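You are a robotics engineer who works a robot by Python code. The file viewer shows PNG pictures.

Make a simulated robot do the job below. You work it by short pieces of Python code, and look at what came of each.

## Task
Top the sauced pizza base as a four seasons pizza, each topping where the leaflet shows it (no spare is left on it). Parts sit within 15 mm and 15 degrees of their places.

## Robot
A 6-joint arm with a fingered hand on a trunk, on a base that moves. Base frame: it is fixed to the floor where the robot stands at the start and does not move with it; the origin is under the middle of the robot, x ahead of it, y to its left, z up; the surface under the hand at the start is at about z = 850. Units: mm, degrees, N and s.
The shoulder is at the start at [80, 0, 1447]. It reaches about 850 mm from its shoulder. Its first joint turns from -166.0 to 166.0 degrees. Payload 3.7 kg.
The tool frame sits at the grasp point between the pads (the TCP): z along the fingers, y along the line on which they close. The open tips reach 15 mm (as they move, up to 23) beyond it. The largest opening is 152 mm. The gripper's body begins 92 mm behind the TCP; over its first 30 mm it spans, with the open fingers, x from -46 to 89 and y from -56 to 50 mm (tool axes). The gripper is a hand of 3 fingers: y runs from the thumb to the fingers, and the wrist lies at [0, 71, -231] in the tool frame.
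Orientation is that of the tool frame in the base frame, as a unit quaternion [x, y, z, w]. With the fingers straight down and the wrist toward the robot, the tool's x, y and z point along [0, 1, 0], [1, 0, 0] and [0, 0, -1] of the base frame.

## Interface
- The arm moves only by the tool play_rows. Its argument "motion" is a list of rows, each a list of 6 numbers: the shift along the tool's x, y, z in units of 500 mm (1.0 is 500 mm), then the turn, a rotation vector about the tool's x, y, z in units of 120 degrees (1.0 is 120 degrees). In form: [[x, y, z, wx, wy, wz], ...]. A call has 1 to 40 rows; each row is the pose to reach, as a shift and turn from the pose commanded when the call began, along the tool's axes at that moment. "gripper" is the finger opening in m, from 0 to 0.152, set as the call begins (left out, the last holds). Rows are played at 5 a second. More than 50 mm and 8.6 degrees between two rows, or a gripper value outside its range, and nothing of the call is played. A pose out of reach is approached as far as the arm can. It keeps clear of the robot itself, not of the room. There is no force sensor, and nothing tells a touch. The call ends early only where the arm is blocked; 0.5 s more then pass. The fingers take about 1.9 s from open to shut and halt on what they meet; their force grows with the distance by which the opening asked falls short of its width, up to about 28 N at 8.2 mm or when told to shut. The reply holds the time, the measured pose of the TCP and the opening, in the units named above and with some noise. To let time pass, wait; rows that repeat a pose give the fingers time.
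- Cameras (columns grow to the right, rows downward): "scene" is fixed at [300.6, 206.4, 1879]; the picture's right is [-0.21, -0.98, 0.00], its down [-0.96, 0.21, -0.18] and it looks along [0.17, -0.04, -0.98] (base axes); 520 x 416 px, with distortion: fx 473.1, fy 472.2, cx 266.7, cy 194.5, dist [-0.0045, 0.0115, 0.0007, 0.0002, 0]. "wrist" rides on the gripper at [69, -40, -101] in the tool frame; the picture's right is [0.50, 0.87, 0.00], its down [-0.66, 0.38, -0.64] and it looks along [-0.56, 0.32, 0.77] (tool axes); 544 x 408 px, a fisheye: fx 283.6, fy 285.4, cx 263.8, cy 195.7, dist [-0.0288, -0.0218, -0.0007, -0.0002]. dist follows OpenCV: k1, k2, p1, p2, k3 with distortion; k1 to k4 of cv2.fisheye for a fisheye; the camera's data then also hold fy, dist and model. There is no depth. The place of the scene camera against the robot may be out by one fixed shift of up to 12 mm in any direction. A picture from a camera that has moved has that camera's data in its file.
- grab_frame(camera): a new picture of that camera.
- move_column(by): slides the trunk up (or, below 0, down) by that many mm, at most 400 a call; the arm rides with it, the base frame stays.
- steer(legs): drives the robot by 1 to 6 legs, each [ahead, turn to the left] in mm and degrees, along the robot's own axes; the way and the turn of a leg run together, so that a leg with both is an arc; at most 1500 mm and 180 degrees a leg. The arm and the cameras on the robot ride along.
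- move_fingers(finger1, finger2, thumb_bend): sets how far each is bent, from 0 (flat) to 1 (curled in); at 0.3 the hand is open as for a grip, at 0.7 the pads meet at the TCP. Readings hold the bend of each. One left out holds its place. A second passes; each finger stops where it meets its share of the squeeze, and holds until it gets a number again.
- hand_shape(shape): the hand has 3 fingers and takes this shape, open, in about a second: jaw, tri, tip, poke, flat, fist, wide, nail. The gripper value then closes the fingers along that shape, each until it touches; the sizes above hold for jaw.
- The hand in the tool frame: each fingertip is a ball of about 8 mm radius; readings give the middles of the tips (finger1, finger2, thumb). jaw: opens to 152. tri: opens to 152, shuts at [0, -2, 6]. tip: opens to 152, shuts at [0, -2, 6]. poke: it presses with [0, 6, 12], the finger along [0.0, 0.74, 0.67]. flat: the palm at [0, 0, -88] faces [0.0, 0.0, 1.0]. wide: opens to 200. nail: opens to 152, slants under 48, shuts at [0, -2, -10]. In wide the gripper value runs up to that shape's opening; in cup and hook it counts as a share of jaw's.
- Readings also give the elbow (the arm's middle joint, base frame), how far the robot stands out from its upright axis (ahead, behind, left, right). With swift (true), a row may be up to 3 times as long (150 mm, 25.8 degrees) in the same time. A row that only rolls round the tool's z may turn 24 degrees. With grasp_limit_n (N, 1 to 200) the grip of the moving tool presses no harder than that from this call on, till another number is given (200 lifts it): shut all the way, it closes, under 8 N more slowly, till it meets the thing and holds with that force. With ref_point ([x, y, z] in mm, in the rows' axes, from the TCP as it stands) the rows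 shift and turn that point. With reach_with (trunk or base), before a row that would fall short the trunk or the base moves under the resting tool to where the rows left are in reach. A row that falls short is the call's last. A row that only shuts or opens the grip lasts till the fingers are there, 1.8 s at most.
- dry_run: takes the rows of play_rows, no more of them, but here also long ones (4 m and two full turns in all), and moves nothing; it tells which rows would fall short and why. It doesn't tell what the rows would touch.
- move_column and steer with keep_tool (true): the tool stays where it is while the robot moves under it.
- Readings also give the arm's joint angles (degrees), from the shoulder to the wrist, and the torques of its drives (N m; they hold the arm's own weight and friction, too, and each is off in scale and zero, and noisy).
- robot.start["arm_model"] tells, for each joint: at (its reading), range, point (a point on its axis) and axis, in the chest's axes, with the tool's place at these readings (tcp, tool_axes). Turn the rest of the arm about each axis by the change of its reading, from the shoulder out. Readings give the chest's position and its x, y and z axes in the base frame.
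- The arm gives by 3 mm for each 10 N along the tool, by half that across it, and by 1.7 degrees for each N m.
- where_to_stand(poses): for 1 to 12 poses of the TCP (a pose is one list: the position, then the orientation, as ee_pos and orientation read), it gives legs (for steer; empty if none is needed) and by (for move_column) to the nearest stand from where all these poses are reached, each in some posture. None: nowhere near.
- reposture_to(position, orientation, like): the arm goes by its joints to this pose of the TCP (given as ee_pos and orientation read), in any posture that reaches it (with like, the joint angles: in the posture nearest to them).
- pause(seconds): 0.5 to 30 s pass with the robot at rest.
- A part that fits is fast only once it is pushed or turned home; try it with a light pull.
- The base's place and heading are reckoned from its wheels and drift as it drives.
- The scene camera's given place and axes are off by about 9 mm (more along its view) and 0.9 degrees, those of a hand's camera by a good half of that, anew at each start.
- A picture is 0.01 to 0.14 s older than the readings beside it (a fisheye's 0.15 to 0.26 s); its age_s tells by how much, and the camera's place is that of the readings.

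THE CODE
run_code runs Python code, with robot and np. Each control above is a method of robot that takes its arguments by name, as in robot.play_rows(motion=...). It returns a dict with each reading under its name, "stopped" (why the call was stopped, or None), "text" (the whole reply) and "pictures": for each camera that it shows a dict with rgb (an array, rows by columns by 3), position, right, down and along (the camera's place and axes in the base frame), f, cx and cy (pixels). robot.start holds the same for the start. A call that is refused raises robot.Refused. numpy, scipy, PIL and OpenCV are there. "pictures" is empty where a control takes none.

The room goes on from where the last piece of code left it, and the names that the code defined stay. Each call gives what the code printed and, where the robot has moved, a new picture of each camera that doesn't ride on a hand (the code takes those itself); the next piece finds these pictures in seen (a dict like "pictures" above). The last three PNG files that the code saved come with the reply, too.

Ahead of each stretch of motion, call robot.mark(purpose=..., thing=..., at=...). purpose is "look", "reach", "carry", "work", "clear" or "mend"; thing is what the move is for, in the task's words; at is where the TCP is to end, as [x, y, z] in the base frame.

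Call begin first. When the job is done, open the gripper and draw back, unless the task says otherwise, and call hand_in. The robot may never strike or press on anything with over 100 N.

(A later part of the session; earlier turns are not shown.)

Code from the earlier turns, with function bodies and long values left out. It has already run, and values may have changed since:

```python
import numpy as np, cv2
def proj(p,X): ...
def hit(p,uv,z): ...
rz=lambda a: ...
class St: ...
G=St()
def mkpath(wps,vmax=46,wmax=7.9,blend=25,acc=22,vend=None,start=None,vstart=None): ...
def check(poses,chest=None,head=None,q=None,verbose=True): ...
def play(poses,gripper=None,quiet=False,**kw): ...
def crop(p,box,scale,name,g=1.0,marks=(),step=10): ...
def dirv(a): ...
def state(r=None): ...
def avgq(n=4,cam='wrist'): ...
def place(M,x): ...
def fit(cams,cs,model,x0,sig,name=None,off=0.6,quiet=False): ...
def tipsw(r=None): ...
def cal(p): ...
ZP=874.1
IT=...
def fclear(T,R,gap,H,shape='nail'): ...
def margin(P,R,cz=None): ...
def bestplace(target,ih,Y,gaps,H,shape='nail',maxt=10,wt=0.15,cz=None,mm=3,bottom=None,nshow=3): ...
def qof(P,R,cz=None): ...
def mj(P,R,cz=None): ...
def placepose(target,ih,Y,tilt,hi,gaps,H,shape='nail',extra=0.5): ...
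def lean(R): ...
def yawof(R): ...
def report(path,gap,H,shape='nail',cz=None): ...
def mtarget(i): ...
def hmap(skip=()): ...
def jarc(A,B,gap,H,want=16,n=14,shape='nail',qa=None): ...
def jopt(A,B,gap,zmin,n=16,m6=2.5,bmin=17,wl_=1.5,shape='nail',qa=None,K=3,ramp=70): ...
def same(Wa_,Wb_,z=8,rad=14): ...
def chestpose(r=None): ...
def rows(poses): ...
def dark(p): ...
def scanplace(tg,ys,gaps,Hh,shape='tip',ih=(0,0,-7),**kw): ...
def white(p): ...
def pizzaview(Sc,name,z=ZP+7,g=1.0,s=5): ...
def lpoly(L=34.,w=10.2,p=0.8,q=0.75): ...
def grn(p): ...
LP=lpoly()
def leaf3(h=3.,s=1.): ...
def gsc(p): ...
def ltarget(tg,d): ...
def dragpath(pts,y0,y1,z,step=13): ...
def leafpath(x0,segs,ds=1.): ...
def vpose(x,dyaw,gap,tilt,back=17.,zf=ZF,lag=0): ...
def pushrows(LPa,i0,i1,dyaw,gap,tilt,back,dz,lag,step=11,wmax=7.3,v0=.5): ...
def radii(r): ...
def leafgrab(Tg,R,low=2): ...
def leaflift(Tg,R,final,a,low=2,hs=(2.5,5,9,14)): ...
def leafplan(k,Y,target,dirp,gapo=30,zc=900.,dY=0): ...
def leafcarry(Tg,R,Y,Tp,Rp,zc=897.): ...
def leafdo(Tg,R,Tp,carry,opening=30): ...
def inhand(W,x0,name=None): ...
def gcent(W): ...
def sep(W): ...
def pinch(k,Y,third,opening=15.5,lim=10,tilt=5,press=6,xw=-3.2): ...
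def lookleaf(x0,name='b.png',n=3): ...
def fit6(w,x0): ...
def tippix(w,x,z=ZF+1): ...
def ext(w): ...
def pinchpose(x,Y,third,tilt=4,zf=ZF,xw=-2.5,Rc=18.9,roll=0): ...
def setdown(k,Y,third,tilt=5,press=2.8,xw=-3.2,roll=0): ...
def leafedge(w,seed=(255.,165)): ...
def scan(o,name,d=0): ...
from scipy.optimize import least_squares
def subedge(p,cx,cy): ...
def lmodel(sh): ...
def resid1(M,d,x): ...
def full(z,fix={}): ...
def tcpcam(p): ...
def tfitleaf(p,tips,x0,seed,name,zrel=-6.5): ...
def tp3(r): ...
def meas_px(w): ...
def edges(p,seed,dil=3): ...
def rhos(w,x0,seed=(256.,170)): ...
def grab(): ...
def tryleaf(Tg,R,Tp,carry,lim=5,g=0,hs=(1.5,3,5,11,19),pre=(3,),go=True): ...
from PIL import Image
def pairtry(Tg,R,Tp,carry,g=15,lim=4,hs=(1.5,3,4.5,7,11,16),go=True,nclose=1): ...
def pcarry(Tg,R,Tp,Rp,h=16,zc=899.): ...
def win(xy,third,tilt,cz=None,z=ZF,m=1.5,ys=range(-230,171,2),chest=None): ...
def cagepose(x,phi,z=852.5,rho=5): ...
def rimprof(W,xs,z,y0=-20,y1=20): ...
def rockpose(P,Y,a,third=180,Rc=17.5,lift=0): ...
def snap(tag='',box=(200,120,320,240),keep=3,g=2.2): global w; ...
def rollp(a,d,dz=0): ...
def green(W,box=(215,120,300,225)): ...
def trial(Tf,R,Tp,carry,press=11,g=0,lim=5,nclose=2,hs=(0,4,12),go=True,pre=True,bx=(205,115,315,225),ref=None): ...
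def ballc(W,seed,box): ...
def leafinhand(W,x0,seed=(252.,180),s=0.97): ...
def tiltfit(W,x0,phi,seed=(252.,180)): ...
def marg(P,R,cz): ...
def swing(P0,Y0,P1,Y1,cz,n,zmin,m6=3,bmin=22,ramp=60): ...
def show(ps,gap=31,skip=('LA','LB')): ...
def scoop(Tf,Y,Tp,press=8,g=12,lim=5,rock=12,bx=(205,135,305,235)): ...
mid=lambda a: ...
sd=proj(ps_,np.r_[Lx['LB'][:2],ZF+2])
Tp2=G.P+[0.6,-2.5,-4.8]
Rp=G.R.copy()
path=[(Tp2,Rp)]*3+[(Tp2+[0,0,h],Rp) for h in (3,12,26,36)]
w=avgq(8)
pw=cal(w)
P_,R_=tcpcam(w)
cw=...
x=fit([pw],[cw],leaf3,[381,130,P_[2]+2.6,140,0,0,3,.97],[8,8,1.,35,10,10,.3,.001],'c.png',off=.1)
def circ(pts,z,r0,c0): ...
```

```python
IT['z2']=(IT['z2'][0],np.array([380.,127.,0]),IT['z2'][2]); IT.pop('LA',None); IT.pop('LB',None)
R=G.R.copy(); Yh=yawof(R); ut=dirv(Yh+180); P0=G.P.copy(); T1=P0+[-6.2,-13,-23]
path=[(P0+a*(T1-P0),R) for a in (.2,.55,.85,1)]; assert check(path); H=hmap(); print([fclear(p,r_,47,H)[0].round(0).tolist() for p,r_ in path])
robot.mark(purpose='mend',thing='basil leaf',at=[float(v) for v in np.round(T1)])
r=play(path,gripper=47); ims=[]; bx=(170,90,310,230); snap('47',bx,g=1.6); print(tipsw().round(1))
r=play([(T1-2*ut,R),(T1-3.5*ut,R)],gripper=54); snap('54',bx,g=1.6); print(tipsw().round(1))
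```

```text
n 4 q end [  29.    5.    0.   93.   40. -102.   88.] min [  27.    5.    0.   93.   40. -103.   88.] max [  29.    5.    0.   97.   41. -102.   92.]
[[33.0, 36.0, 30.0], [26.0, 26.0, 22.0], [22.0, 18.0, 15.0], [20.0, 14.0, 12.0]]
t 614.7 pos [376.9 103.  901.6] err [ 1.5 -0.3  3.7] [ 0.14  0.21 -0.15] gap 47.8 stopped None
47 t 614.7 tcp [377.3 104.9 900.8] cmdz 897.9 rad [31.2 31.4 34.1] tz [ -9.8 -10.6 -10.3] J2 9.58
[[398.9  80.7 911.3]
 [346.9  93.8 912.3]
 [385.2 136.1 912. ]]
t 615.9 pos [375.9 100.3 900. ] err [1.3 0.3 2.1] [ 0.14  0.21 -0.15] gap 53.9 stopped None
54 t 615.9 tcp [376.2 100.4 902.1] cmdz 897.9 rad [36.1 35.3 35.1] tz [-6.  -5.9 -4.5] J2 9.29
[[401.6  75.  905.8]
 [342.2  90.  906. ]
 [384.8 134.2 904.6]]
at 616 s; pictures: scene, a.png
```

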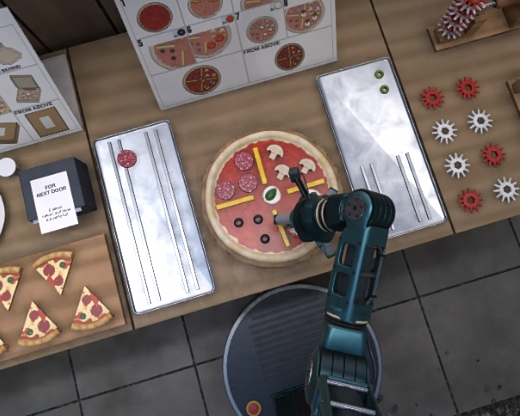

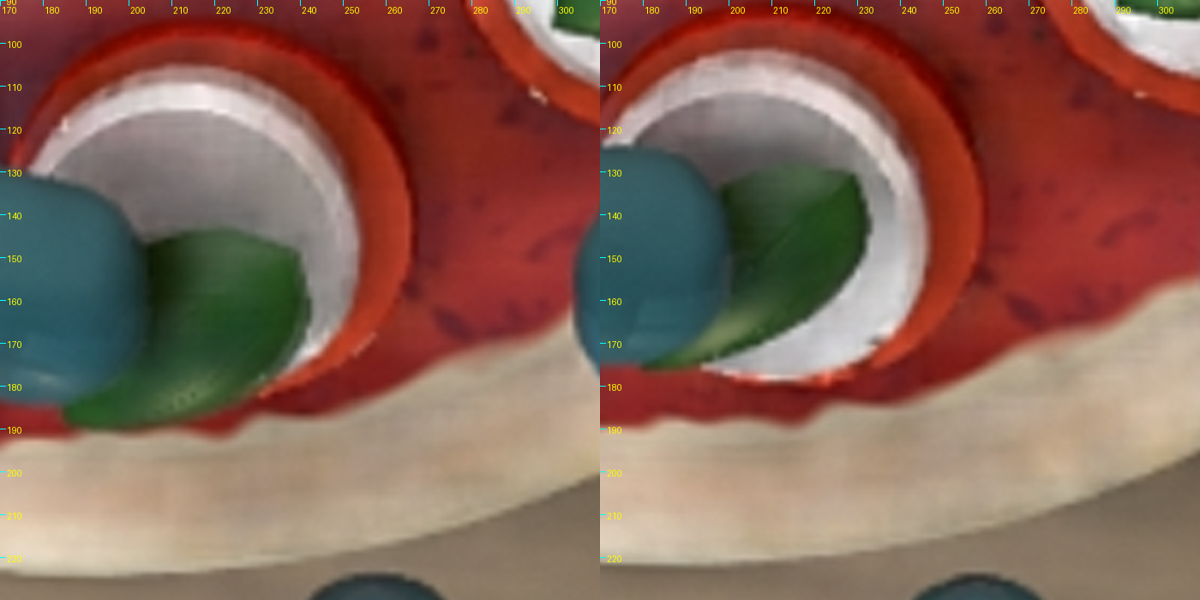

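```python
w=avgq(6); Sc=avgq(6,'scene')
crop(w,(150,60,400,300),4,'a.png',1.6)
crop(w,(0,0,544,408),2,'b.png',1.5,step=50)
pizzaview(cal(Sc),'c.png')
print(tipsw(), tcpcam(w)[0])
```

```text
[[401.60293092  74.97538348 905.84150153]
 [342.16275844  89.97641614 905.99934566]
 [384.79713004 134.24689351 904.55186757]] [376.16533722 100.3789253  902.13283734]
at 616 s; pictures: a.png, b.png, c.png
```

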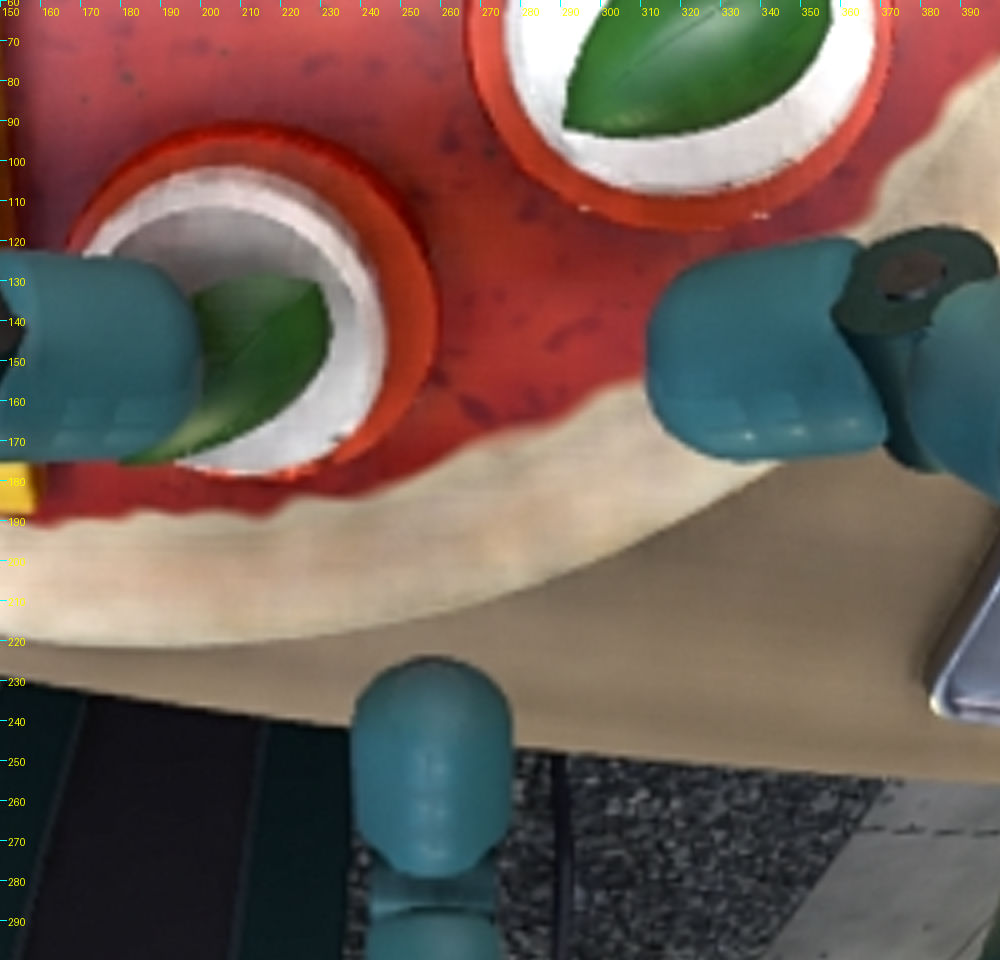

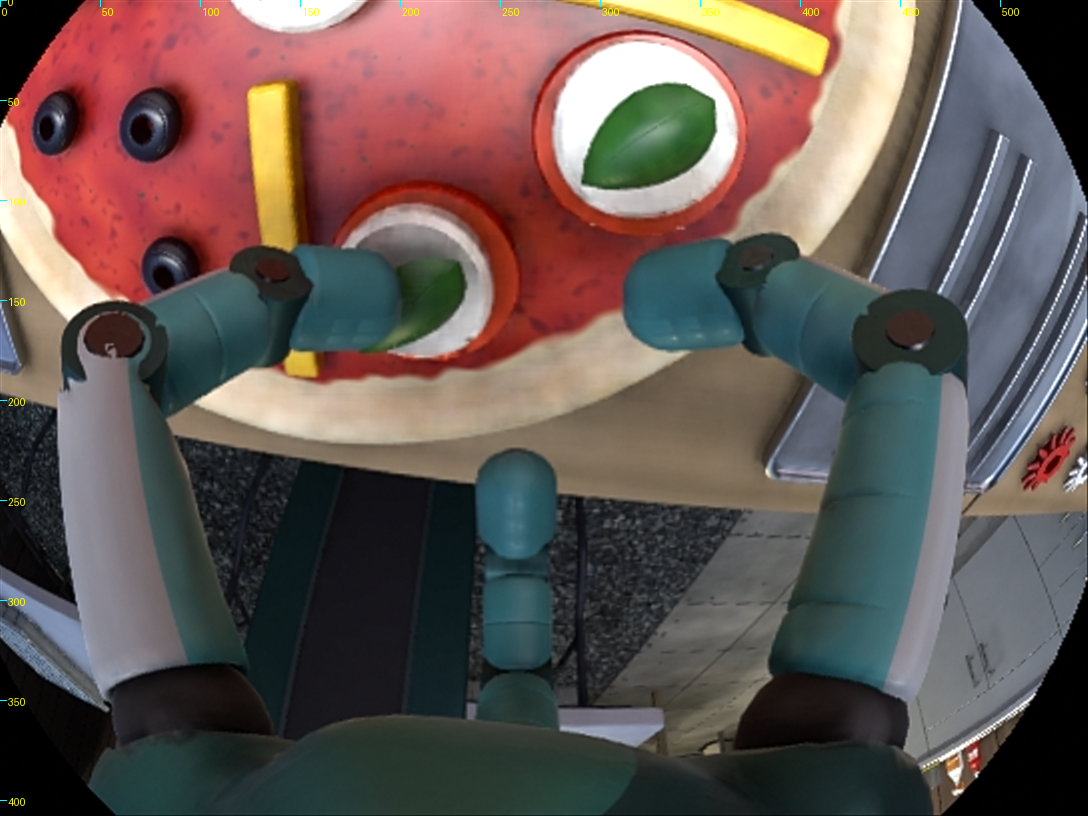

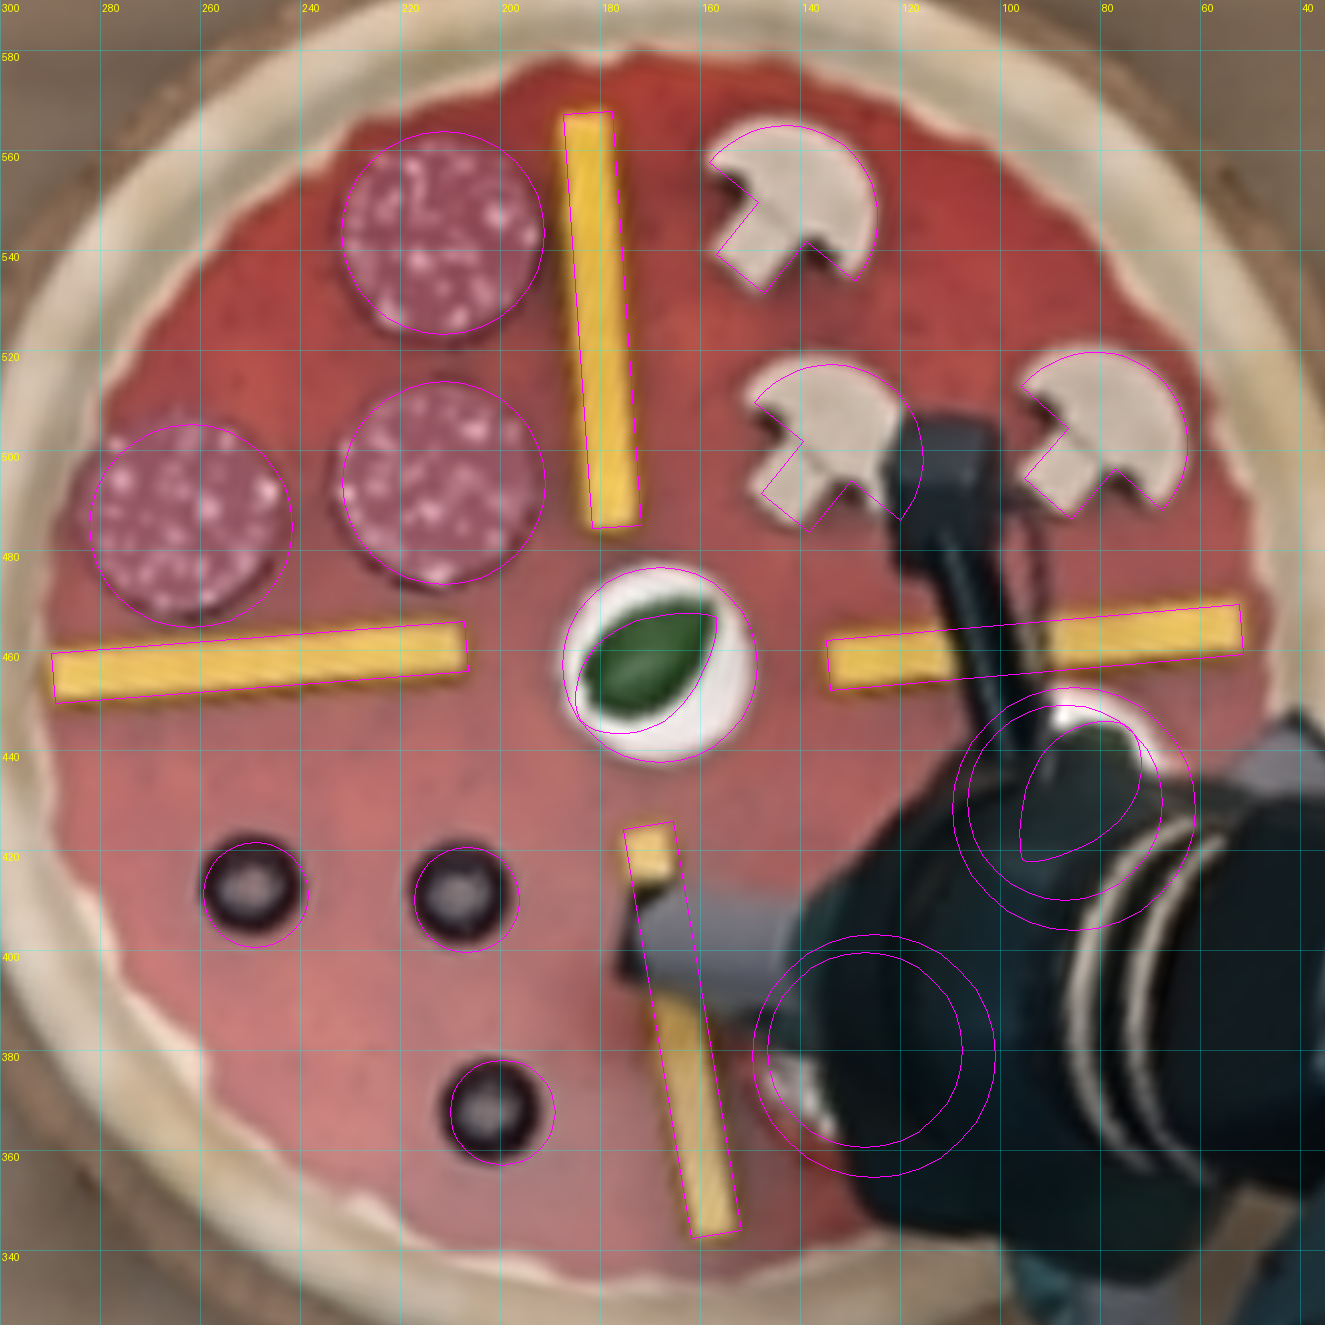

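```python
R=G.R.copy()
w0=w
Pn=G.P+np.array([0,0,-4.0])
robot.mark(purpose='mend',thing='basil leaf',at=[float(v) for v in Pn])
play(mkpath([(Pn,R)],vmax=2.5,acc=2.5))
ims.clear()
ims.append(crop(w0,(150,90,270,210),5,None,1.8).resize((600,600)))
snap('low',box=(150,90,270,210),g=1.8); state(); print(tipsw())
```

```text
t 617.0 pos [376.1 100.5 897.6] err [1.5 0.5 3.7] [ 0.14  0.21 -0.15] gap 53.6 stopped None
low t 617.0 tcp [377.2 100.5 898.7] cmdz 893.9 rad [36.1 35.3 35.3] tz [-6.  -5.9 -6.4] J2 9.59
tips [[31.3, 17.9, -6.0], [-30.0, 18.6, -5.9], [-0.3, -35.3, -6.4]] bend [0.59, 0.59, 0.46] tq [0.03, 9.59, 3.0, 5.68, 0.64, -0.36, -0.01] gap 53.6
[[401.80293092  75.17538348 903.44150153]
 [342.36275844  90.17641614 903.59934566]
 [384.86197899 134.68664488 904.05298658]]
at 617 s; pictures: scene, a.png
```

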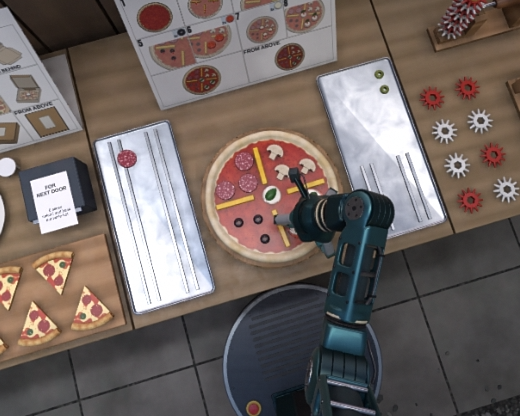

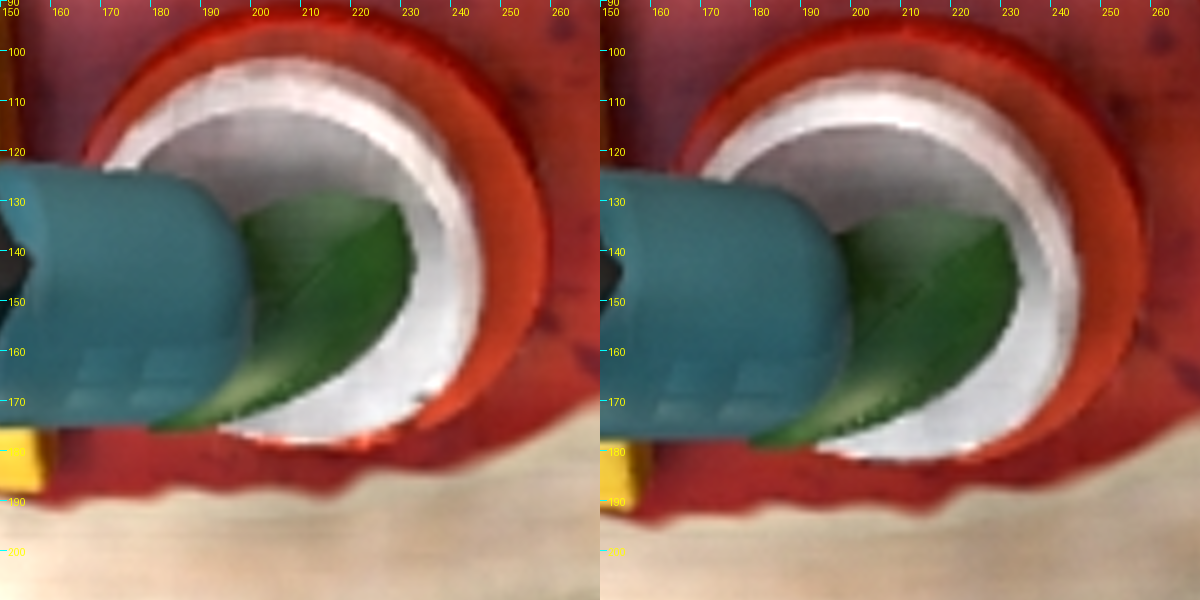

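```python
w=avgq(8); pw=cal(w)
crop(w,(160,90,270,200),9,'a.png',1.8,step=5)
for i in range(3):
    r=robot.grab_frame(camera='wrist'); print(r.get('fingertips'), r.get('ee_pos'), r.get('joint torques'))
for t,P,R_,Pm,Rm,tp in G.log[-22:]:
    print(t,P.round(1),np.round(Pm,1),np.array(tp).round(1).tolist())
```

```text
None None None
None None None
None None None
565.5 [454.7 168.9 882. ] [456.5 167.6 883.3] [[11.7, 7.2, -10.9], [-13.4, 8.0, -10.6], [0.7, -17.2, -10.2]]
566.4 [452.5 167.5 880.4] [453.1 167.6 881.5] [[11.7, 7.2, -10.9], [-13.4, 8.0, -10.6], [0.7, -17.2, -10.2]]
568.6 [452.5 167.5 902.4] [455.7 166.9 904.6] [[21.1, 11.3, -9.4], [-21.6, 11.9, -10.5], [-0.5, -24.3, -10.1]]
575.7 [568.2 -58.2 866.5] [570.1 -57.4 867.3] [[21.1, 11.3, -9.4], [-21.6, 11.9, -10.5], [-0.5, -24.3, -10.1]]
577.0 [565.6 -60.  844.5] [570.6 -59.1 851. ] [[20.4, 11.4, -10.9], [-20.9, 12.2, -11.1], [-1.0, -22.9, -11.3]]
578.5 [565.6 -60.  844.5] [570.2 -61.4 851.1] [[10.1, 6.1, -13.3], [-11.8, 7.1, -11.5], [0.3, -19.2, -11.1]]
579.8 [565.8 -60.1 848.2] [570.  -59.1 851.8] [[10.1, 6.1, -13.3], [-10.7, 7.2, -12.2], [0.3, -19.2, -11.1]]
581.5 [565.8 -60.1 861.2] [568.4 -60.5 863.8] [[7.0, 4.0, -11.9], [-10.3, 6.0, -10.1], [0.8, -16.2, -8.7]]
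586.2 [428.3  88.4 890.4] [430.9  88.1 892.5] [[9.2, 3.9, -10.7], [-11.0, 5.8, -10.0], [-0.2, -16.9, -11.3]]
587.0 [427.7  88.8 886.2] [430.8  89.  889. ] [[9.2, 3.9, -10.7], [-11.0, 5.8, -10.0], [-0.2, -16.9, -11.3]]
589.3 [431.7  85.8 905.2] [434.3  87.6 907.9] [[19.6, 11.5, -10.6], [-20.7, 12.2, -9.8], [-0.6, -24.0, -10.5]]
592.0 [ 582.6 -131.1 1075.5] [ 584.4 -131.3 1077.4] [[19.6, 11.5, -10.6], [-20.7, 12.2, -9.8], [-0.6, -24.0, -10.5]]
596.1 [ 579.8 -130.4  840.5] [ 583.5 -129.8  852. ] [[20.4, 12.1, -11.1], [-20.9, 12.3, -10.8], [0.5, -22.4, -10.6]]
597.6 [ 579.8 -130.4  840.5] [ 582.6 -130.7  849.8] [[12.7, 6.3, -11.2], [-11.9, 7.4, -11.8], [0.3, -15.3, -11.0]]
598.8 [ 579.9 -130.6  844.2] [ 582.7 -131.2  853.1] [[12.7, 6.3, -11.2], [-12.7, 7.3, -10.3], [0.3, -15.3, -11.0]]
600.4 [ 579.9 -130.6  860.2] [ 580.3 -129.5  861.7] [[12.6, 8.0, -11.4], [-12.7, 7.3, -10.3], [0.3, -15.3, -11.0]]
610.2 [381.  118.8 889.7] [380.9 119.3 892.8] [[11.3, 7.2, -10.5], [-12.7, 7.3, -10.3], [0.3, -15.3, -11.0]]
610.9 [381.6 116.3 884.9] [382.4 116.9 887.7] [[11.3, 7.2, -10.5], [-12.7, 7.3, -10.3], [0.3, -15.3, -11.0]]
613.4 [381.6 116.3 920.9] [382.6 119.  922.5] [[20.8, 12.4, -9.7], [-21.3, 12.2, -9.8], [0.1, -23.7, -9.6]]
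614.7 [375.4 103.3 897.9] [376.9 103.  901.6] [[26.9, 15.9, -9.8], [-26.7, 16.6, -10.6], [-0.5, -34.1, -10.3]]
615.9 [374.6 100.  897.9] [375.9 100.3 900. ] [[31.3, 17.9, -6.0], [-30.0, 18.6, -5.9], [-0.1, -35.1, -4.5]]
617.0 [374.6 100.  893.9] [376.1 100.5 897.6] [[31.3, 17.9, -6.0], [-30.0, 18.6, -5.9], [-0.3, -35.3, -6.4]]
at 617 s; pictures: a.png
```

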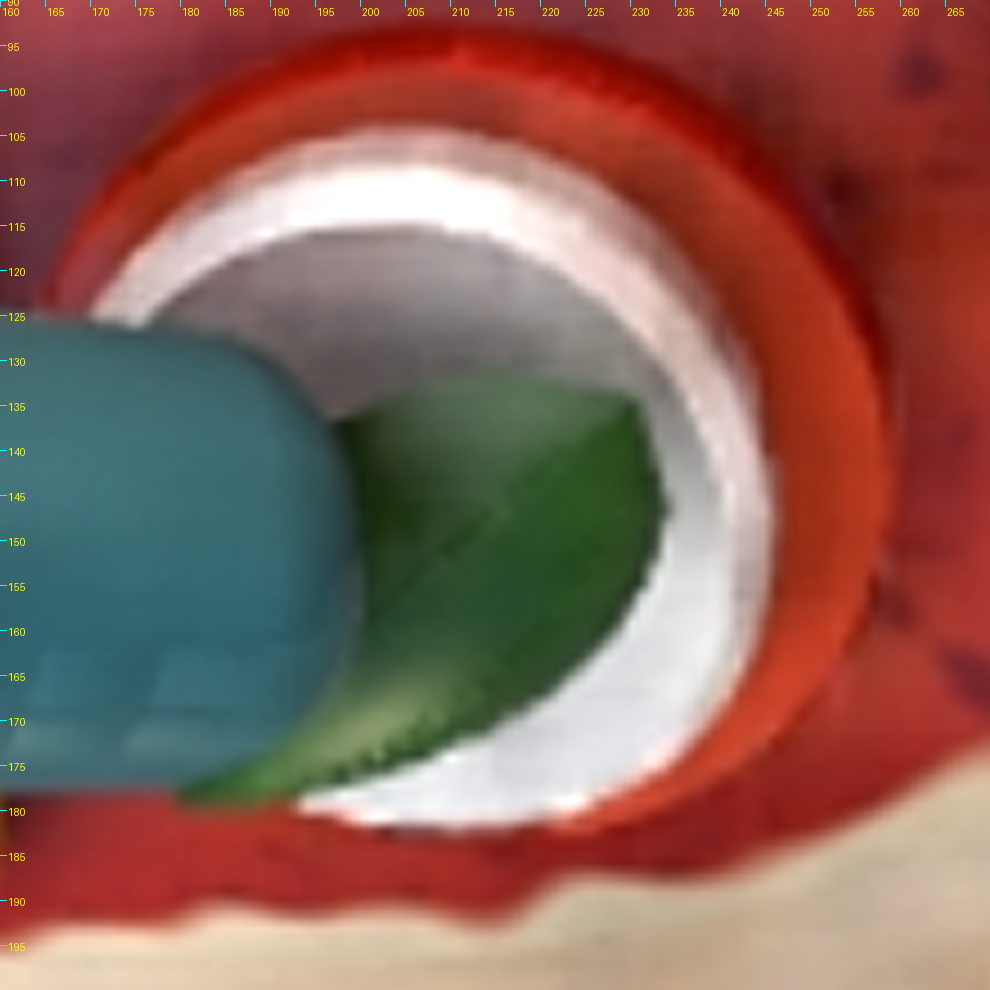

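```python
def px(l): return [(160+a/9,90+b/9) for a,b in l]
mt=px([(150,322),(200,275),(270,238),(400,227),(480,240),(560,285),(640,360),(700,440),(727,520),(722,620),(690,715),(620,785),(540,818),(440,828),(350,820)])
print('mozz top',circ(mt,888.1,18.6,(378,128)))
for z in (884,886,888,890,892,894): print(z,circ(mt,z,18.6,(378,128)))
print('LP',LP.min(0),LP.max(0))
le=px([(335,420),(380,400),(440,380),(500,370),(560,377),(600,387),(636,400),(650,440),(662,480),(668,515),(655,570),(625,625),(580,670),(530,707),(460,740),(390,772),(310,795),(260,808),(210,808),(177,797)])
cw=np.array(le)
for p0,r0 in ((0,0),(0,-20),(0,20),(-10,-20),(10,20)):
    x=fit([pw],[cw],leaf3,[378,127,895,140,p0,r0,3,.97],[20,20,20,40,40,40,.3,.01],'b.png',0.3)
    X=place(leaf3(*x[6:]),x); i=np.argmin(X[:,2]); j=np.argmax(X[:len(LP),2]); print(' low',X[i].round(1),'high rim',X[j].round(1))
P_,R_=tcpcam(w); print(P_, [ (P_+R_@np.array(t)).round(1) for t in G.last['fingertips']])
```

```text
mozz top (array([379.7, 127.4,  18.2]), np.float64(0.6))
884 (array([377. , 127.8,  18.9]), np.float64(0.6))
886 (array([378.3, 127.6,  18.6]), np.float64(0.6))
888 (array([379.6, 127.4,  18.3]), np.float64(0.6))
890 (array([380.9, 127.2,  17.9]), np.float64(0.6))
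892 (array([382.2, 127.1,  17.6]), np.float64(0.6))
894 (array([383.5, 126.9,  17.3]), np.float64(0.6))
LP [-17.         -10.18301642] [17.         10.18301642]
fit [385.2 125.9 901.9 149.    2.  -15.9   3.    1. ] med res 0.21 n 20
 low [381.4 117.1 899.2] high rim [394.7 131.  904.7]
fit [385.3 125.9 902.  149.    2.1 -16.    3.    1. ] med res 0.21 n 20
 low [381.5 117.1 899.3] high rim [394.7 131.  904.8]
fit [385.  125.9 901.6 148.8   1.8 -15.7   3.    1. ] med res 0.21 n 20
 low [381.2 117.2 899. ] high rim [392.8 132.3 904.4]
fit [385.3 125.9 901.9 149.    2.1 -16.    3.    1. ] med res 0.21 n 20
 low [381.5 117.1 899.3] high rim [394.7 131.  904.8]
fit [383.4 125.5 896.1 124.8 -55.4  55.7   3.    1. ] med res 0.19 n 20
 low [388.7 119.9 882. ] high rim [378.1 132.8 909.7]
[377.15945505 100.53479376 898.74515484] [array([402.9,  75.3, 904.6]), array([343.5,  90.1, 904.8]), array([385.8, 134.8, 905.1])]
at 617 s; pictures: b.png
```

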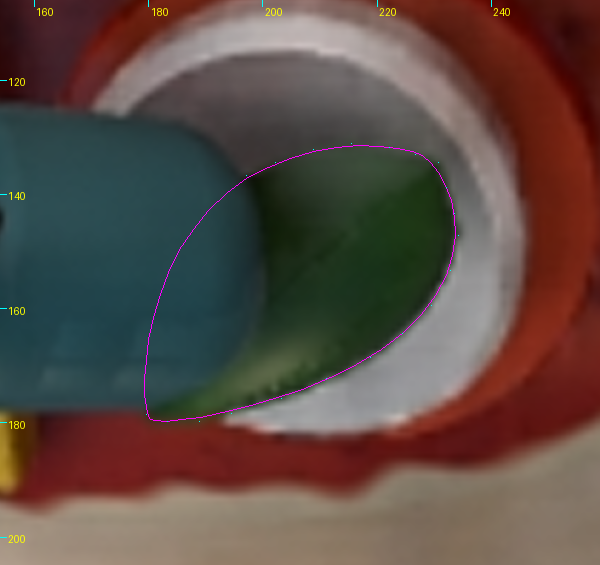

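```python
a=np.clip(w0['rgb']*1.6,0,255).astype(np.uint8); b=np.clip(w['rgb']*1.6,0,255).astype(np.uint8)
ga=cv2.cvtColor(a,cv2.COLOR_RGB2GRAY); gb=cv2.cvtColor(b,cv2.COLOR_RGB2GRAY)
o=np.dstack([ga,gb,gb]); 
Image.fromarray(o).resize((1632,1224),Image.BICUBIC).save('a.png')
def shift(box):
    x0,y0,x1,y1=box
    W_=np.eye(2,3,dtype=np.float32)
    cc,W_=cv2.findTransformECC(ga[y0:y1,x0:x1].astype(np.float32),gb[y0:y1,x0:x1].astype(np.float32),W_,cv2.MOTION_TRANSLATION)
    return W_[:,2].round(2),round(cc,3)
for n,bx in dict(thumbjoint=(115,120,160,160),thumbjoint2=(30,150,85,200),f1joint=(355,115,405,150),f2=(235,222,282,300),leaf=(200,125,236,175),t0leaf=(285,35,365,100),olive=(55,40,95,85)).items(): print(n,shift(bx))
```

```text
thumbjoint (array([-2.28,  1.13], dtype=float32), 0.981)
thumbjoint2 (array([-4.03,  0.31], dtype=float32), 0.992)
f1joint (array([0.15, 0.2 ], dtype=float32), 0.98)
f2 (array([0.01, 0.46], dtype=float32), 0.965)
leaf (array([1.09, 3.71], dtype=float32), 0.99)
t0leaf (array([1.25, 2.23], dtype=float32), 0.983)
olive (array([-2.95,  2.13], dtype=float32), 0.994)
at 617 s; pictures: a.png
```

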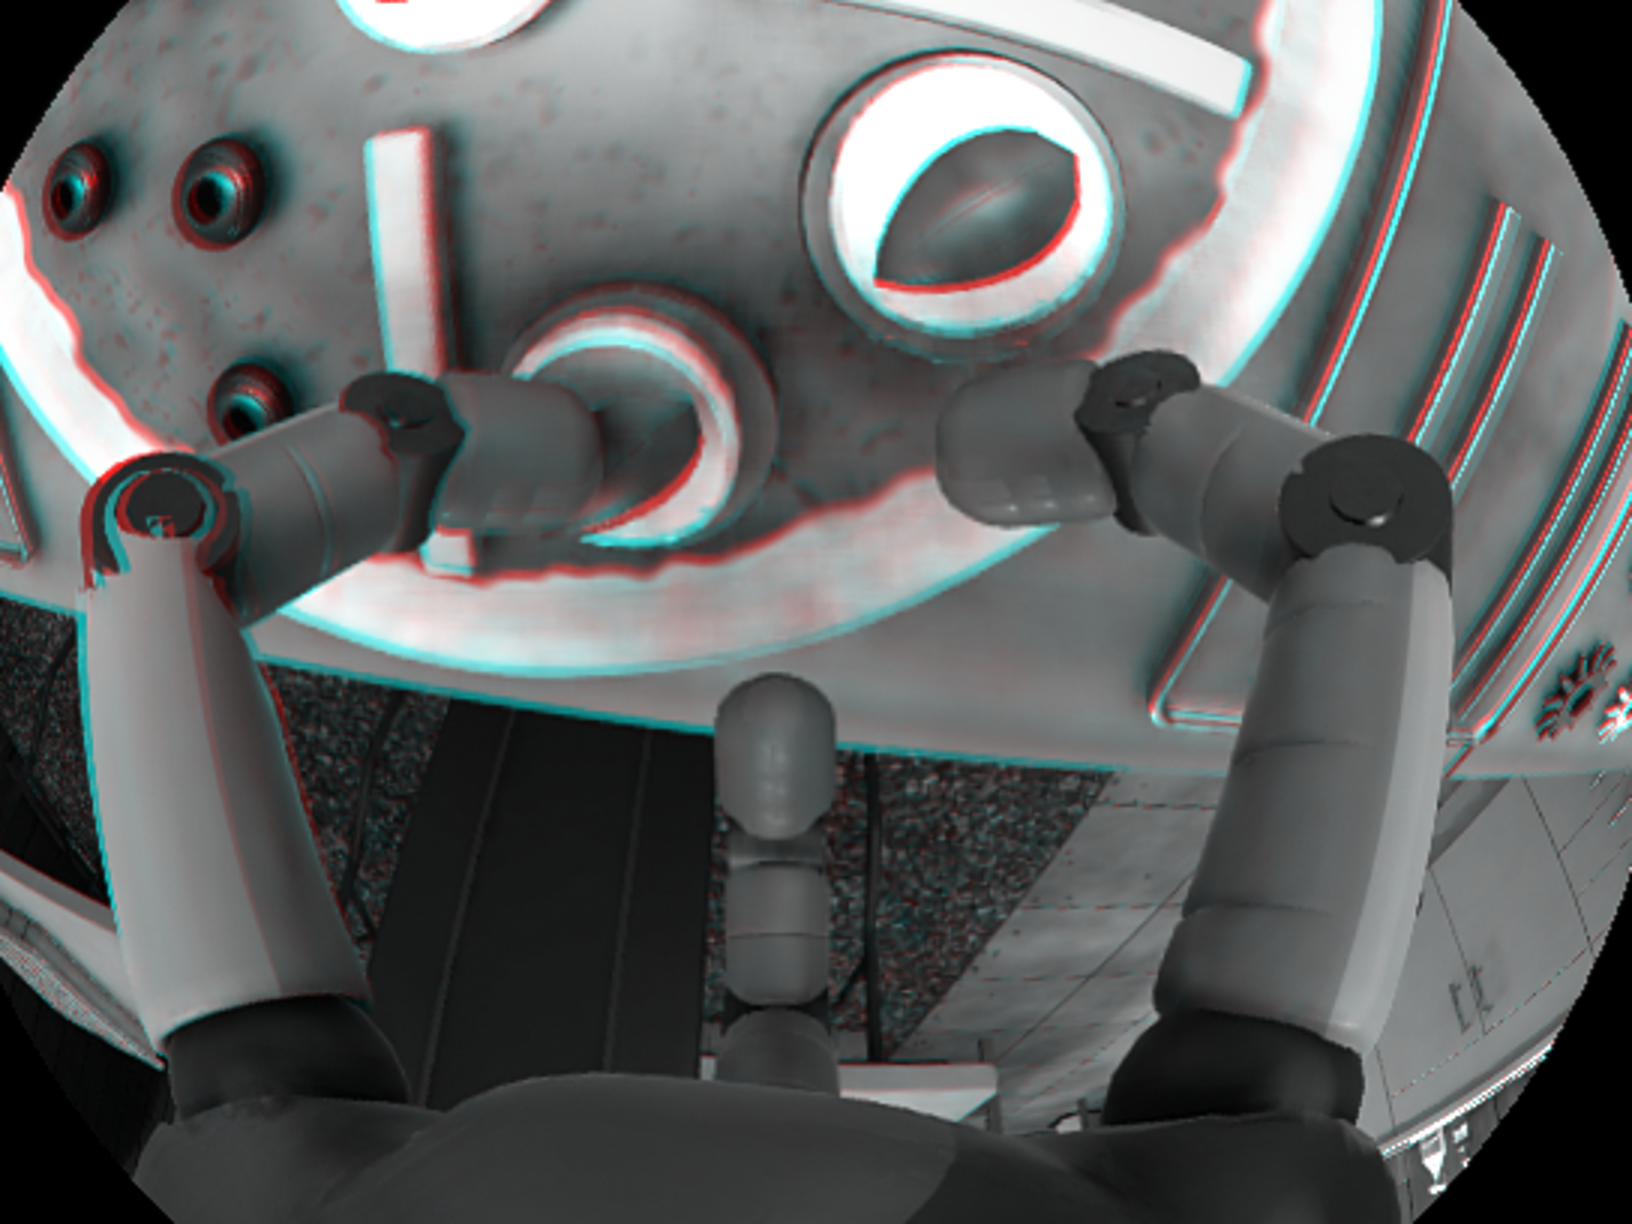

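```python
def cmp(wa,wb,boxes=None):
    ga=cv2.cvtColor(np.clip(wa['rgb']*1.6,0,255).astype(np.uint8),cv2.COLOR_RGB2GRAY).astype(np.float32); gb=cv2.cvtColor(np.clip(wb['rgb']*1.6,0,255).astype(np.uint8),cv2.COLOR_RGB2GRAY).astype(np.float32)
    for n,(x0,y0,x1,y1) in (boxes or dict(thumbjoint=(115,120,160,160),thumbjoint2=(30,150,85,200),f1joint=(355,115,405,150),leaf=(200,125,236,175),mozz=(180,98,240,125),t0leaf=(285,35,365,100),olive=(55,40,95,85))).items():
        try:
            cc,W_=cv2.findTransformECC(ga[y0:y1,x0:x1].copy(),gb[y0:y1,x0:x1].copy(),np.eye(2,3,dtype=np.float32),cv2.MOTION_TRANSLATION); print(n,W_[:,2].round(2),round(cc,3))
        except Exception as e: print(n,'fail')
w1=w
Pn=G.P+np.array([0,0,-3.5])
play(mkpath([(Pn,R)],vmax=2.0,acc=2.0))
snap('low2',box=(150,90,270,210),g=1.8); state(); print(tipsw()); cmp(w1,w)
```

```text
t 617.9 pos [375.9 101.1 894. ] err [1.3 1.1 3.6] [ 0.13  0.1  -0.15] gap 53.6 stopped None
low2 t 617.9 tcp [376.2 101.7 894.3] cmdz 890.4 rad [36.1 35.3 35.3] tz [-6.  -5.9 -6.4] J2 8.23
tips [[31.3, 17.9, -6.0], [-30.0, 18.6, -5.9], [-0.3, -35.3, -6.4]] bend [0.59, 0.59, 0.46] tq [-0.19, 8.23, 3.22, 5.88, 0.62, -0.39, -0.07] gap 53.6
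[[401.59124199  75.77684557 899.89897742]
 [342.15090721  90.77802204 899.93510798]
 [384.64924518 135.28829218 900.4615313 ]]
thumbjoint [-0.19 -0.37] 0.933
thumbjoint2 [ 1.44 -0.16] 0.986
f1joint [ 0.2  -0.08] 0.948
leaf [1.09 5.06] 0.958
mozz [-0.74  4.83] 0.978
t0leaf [3.71 3.35] 0.972
olive [-3.84  2.57] 0.992
at 618 s; pictures: scene, a.png
```

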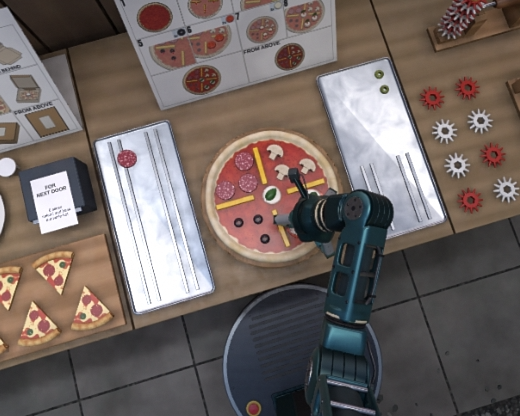

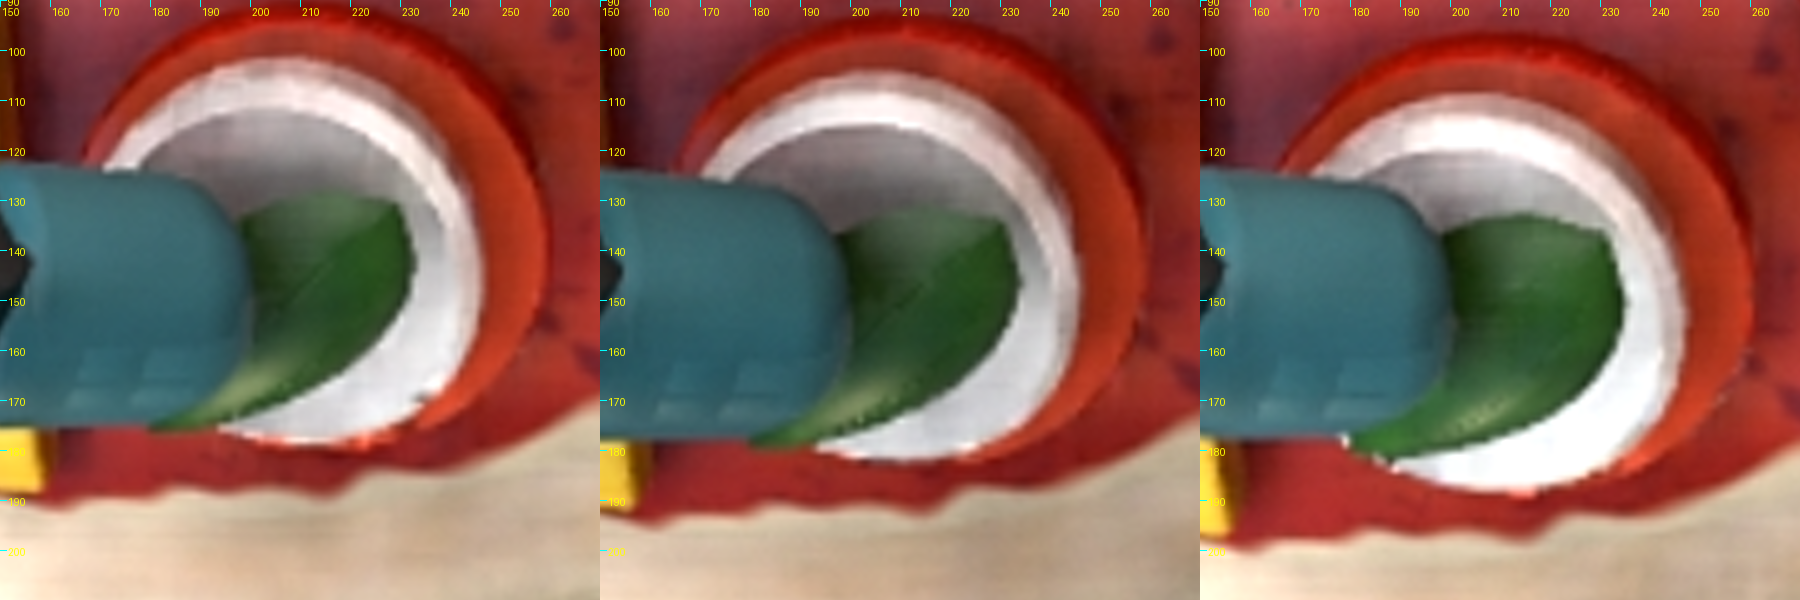

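```python
w1=w; print(ut)
P1=G.P+np.array([0,0,-2.0]); P2=P1+3.5*ut
play(mkpath([(P1,R),(P2,R)],vmax=2.0,acc=2.0,blend=0))
snap('out1',box=(150,90,270,210),g=1.8); state(); print(tipsw()); cmp(w1,w)
```

```text
[0.25326708 0.9673964  0.        ]
t 619.0 pos [375.3 105.1 891.9] err [-0.1  1.8  3.5] [ 0.24  0.08 -0.15] gap 53.3 stopped None
out1 t 619.0 tcp [377.4 105.8 892.4] cmdz 888.4 rad [36.1 35.3 34.4] tz [-6.  -5.9 -7. ] J2 8.91
tips [[31.3, 17.9, -6.0], [-30.0, 18.6, -5.9], [0.1, -34.4, -7.0]] bend [0.59, 0.59, 0.46] tq [-0.07, 8.91, 3.12, 5.04, 0.68, -0.38, -0.03] gap 53.3
[[400.98967613  79.76514215 897.75538368]
 [341.54936015  94.76635149 897.80593079]
 [384.20503203 138.30050044 899.02721368]]
thumbjoint [1.86 0.62] 0.913
thumbjoint2 [ 0. -0.] 0.998
f1joint [0.13 0.07] 0.931
leaf [5.25 6.17] 0.974
mozz [6.98 5.02] 0.993
t0leaf [10.06  7.05] 0.997
olive [3.99 3.24] 0.991
at 620 s; pictures: scene, a.png
```

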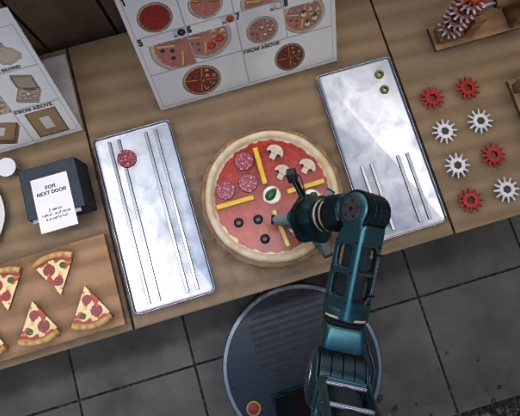

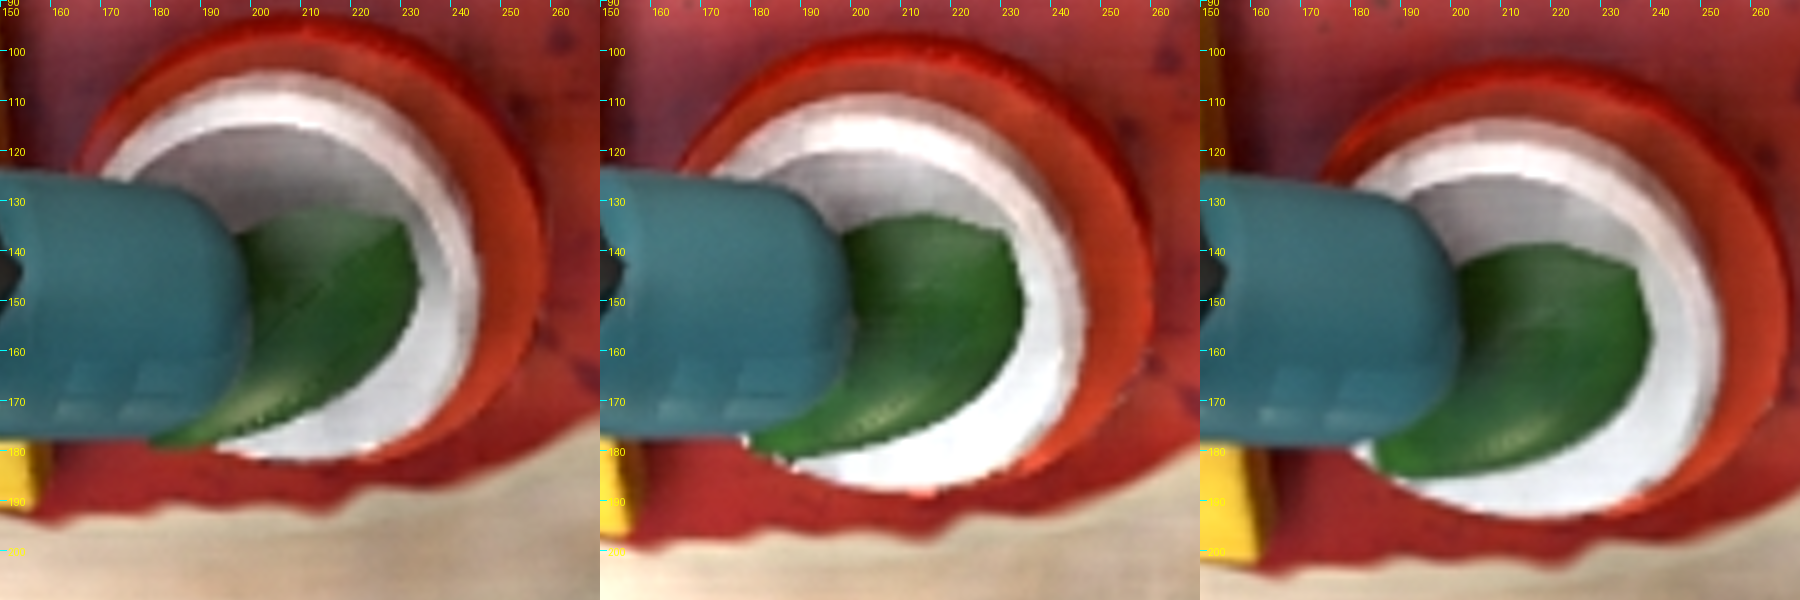

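```python
w1=w
P2=G.P+5.0*ut
play(mkpath([(P2,R)],vmax=2.0,acc=2.0,blend=0))
snap('out2',box=(160,95,290,225),g=1.8); state(); print(tipsw()); cmp(w1,w)
```

```text
t 620.9 pos [377.8 109.3 891.5] err [1.1 1.1 3.1] [ 0.14  0.21 -0.15] gap 53.7 stopped None
out2 t 620.9 tcp [377.2 109.6 892.2] cmdz 888.4 rad [36.1 35.3 34.4] tz [-6.  -5.9 -7. ] J2 9.25
tips [[31.3, 17.9, -6.0], [-30.0, 18.6, -5.9], [0.1, -34.4, -7.0]] bend [0.59, 0.59, 0.45] tq [-0.54, 9.25, 3.12, 5.51, 0.63, -0.34, 0.01] gap 53.7
[[403.50293092  83.97538348 897.34150153]
 [344.06275844  98.97641614 897.49934566]
 [386.72071429 142.51278013 898.54997112]]
thumbjoint [-0.31  0.11] 0.83
thumbjoint2 [-1.79  0.18] 0.993
f1joint [0.58 0.44] 0.933
leaf [3.14 1.38] 0.977
mozz [3.11 0.23] 0.982
t0leaf [9.87 3.51] 0.994
olive [5.38 0.06] 0.986
at 621 s; pictures: scene, a.png
```

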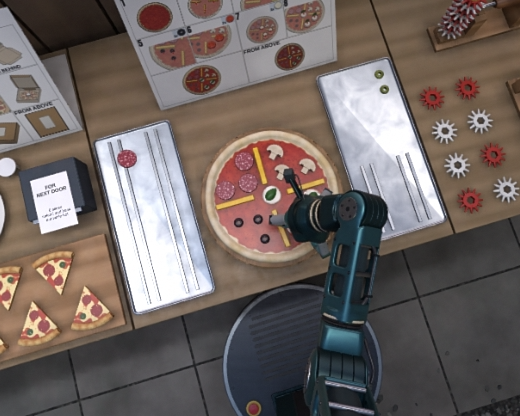

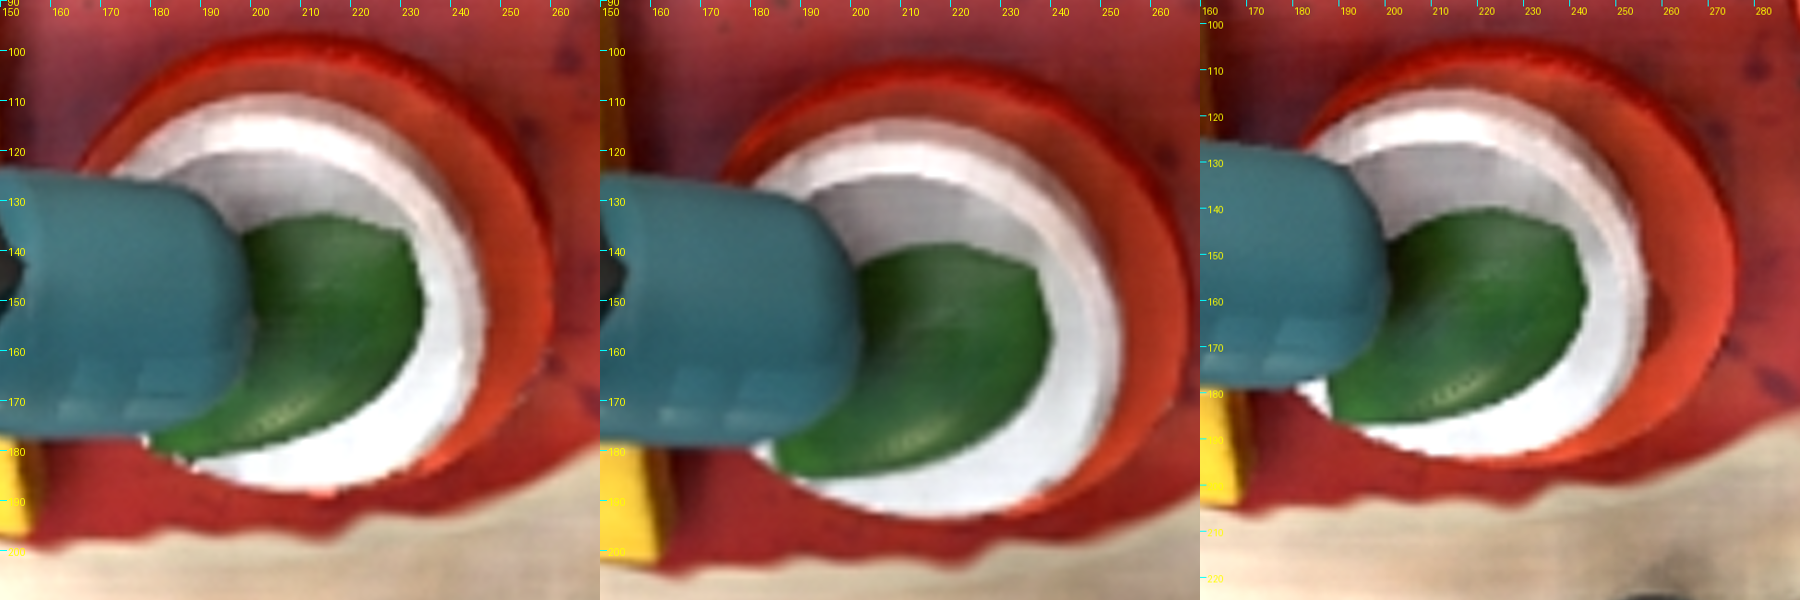

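```python
w=avgq(8); pw=cal(w)
crop(w,(165,95,285,205),9,'a.png',1.8,step=5)
print({k:(np.round(v[1],1),round(v[2]-ZP,1)) for k,v in IT.items() if v[2]>ZP})
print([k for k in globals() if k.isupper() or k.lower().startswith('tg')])
```

```text
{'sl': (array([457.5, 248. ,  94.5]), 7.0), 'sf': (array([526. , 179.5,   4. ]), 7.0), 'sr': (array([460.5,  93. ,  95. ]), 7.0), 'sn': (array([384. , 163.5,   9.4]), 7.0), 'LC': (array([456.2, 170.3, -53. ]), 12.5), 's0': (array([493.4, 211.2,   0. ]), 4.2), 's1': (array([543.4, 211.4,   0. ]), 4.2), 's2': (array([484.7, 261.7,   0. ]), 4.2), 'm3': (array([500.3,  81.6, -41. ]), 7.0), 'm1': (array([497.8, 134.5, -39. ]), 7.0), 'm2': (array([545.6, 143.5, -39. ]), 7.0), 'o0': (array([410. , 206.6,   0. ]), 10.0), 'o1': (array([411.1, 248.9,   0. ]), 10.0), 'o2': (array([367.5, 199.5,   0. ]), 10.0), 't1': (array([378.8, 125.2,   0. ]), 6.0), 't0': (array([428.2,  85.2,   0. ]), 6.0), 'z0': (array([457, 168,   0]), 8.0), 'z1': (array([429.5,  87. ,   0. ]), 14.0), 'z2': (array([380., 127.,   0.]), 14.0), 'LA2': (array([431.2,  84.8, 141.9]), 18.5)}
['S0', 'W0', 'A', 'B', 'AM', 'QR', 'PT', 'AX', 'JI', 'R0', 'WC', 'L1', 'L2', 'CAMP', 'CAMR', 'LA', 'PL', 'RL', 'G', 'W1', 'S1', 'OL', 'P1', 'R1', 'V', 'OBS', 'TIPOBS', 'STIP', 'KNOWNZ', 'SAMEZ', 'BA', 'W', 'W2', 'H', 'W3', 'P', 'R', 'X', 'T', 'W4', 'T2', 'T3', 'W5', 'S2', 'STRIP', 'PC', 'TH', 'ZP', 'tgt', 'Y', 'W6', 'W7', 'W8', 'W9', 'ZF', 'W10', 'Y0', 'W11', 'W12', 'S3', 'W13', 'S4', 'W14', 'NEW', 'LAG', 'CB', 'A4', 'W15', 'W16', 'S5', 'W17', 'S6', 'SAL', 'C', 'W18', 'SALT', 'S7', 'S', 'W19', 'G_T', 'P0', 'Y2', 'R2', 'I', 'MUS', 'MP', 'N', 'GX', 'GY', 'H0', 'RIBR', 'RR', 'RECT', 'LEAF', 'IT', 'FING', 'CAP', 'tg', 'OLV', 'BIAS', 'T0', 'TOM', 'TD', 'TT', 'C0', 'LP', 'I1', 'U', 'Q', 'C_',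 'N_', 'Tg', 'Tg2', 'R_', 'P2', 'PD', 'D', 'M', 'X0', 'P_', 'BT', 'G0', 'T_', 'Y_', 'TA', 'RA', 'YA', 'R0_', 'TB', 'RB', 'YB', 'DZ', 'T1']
at 621 s; pictures: a.png
```

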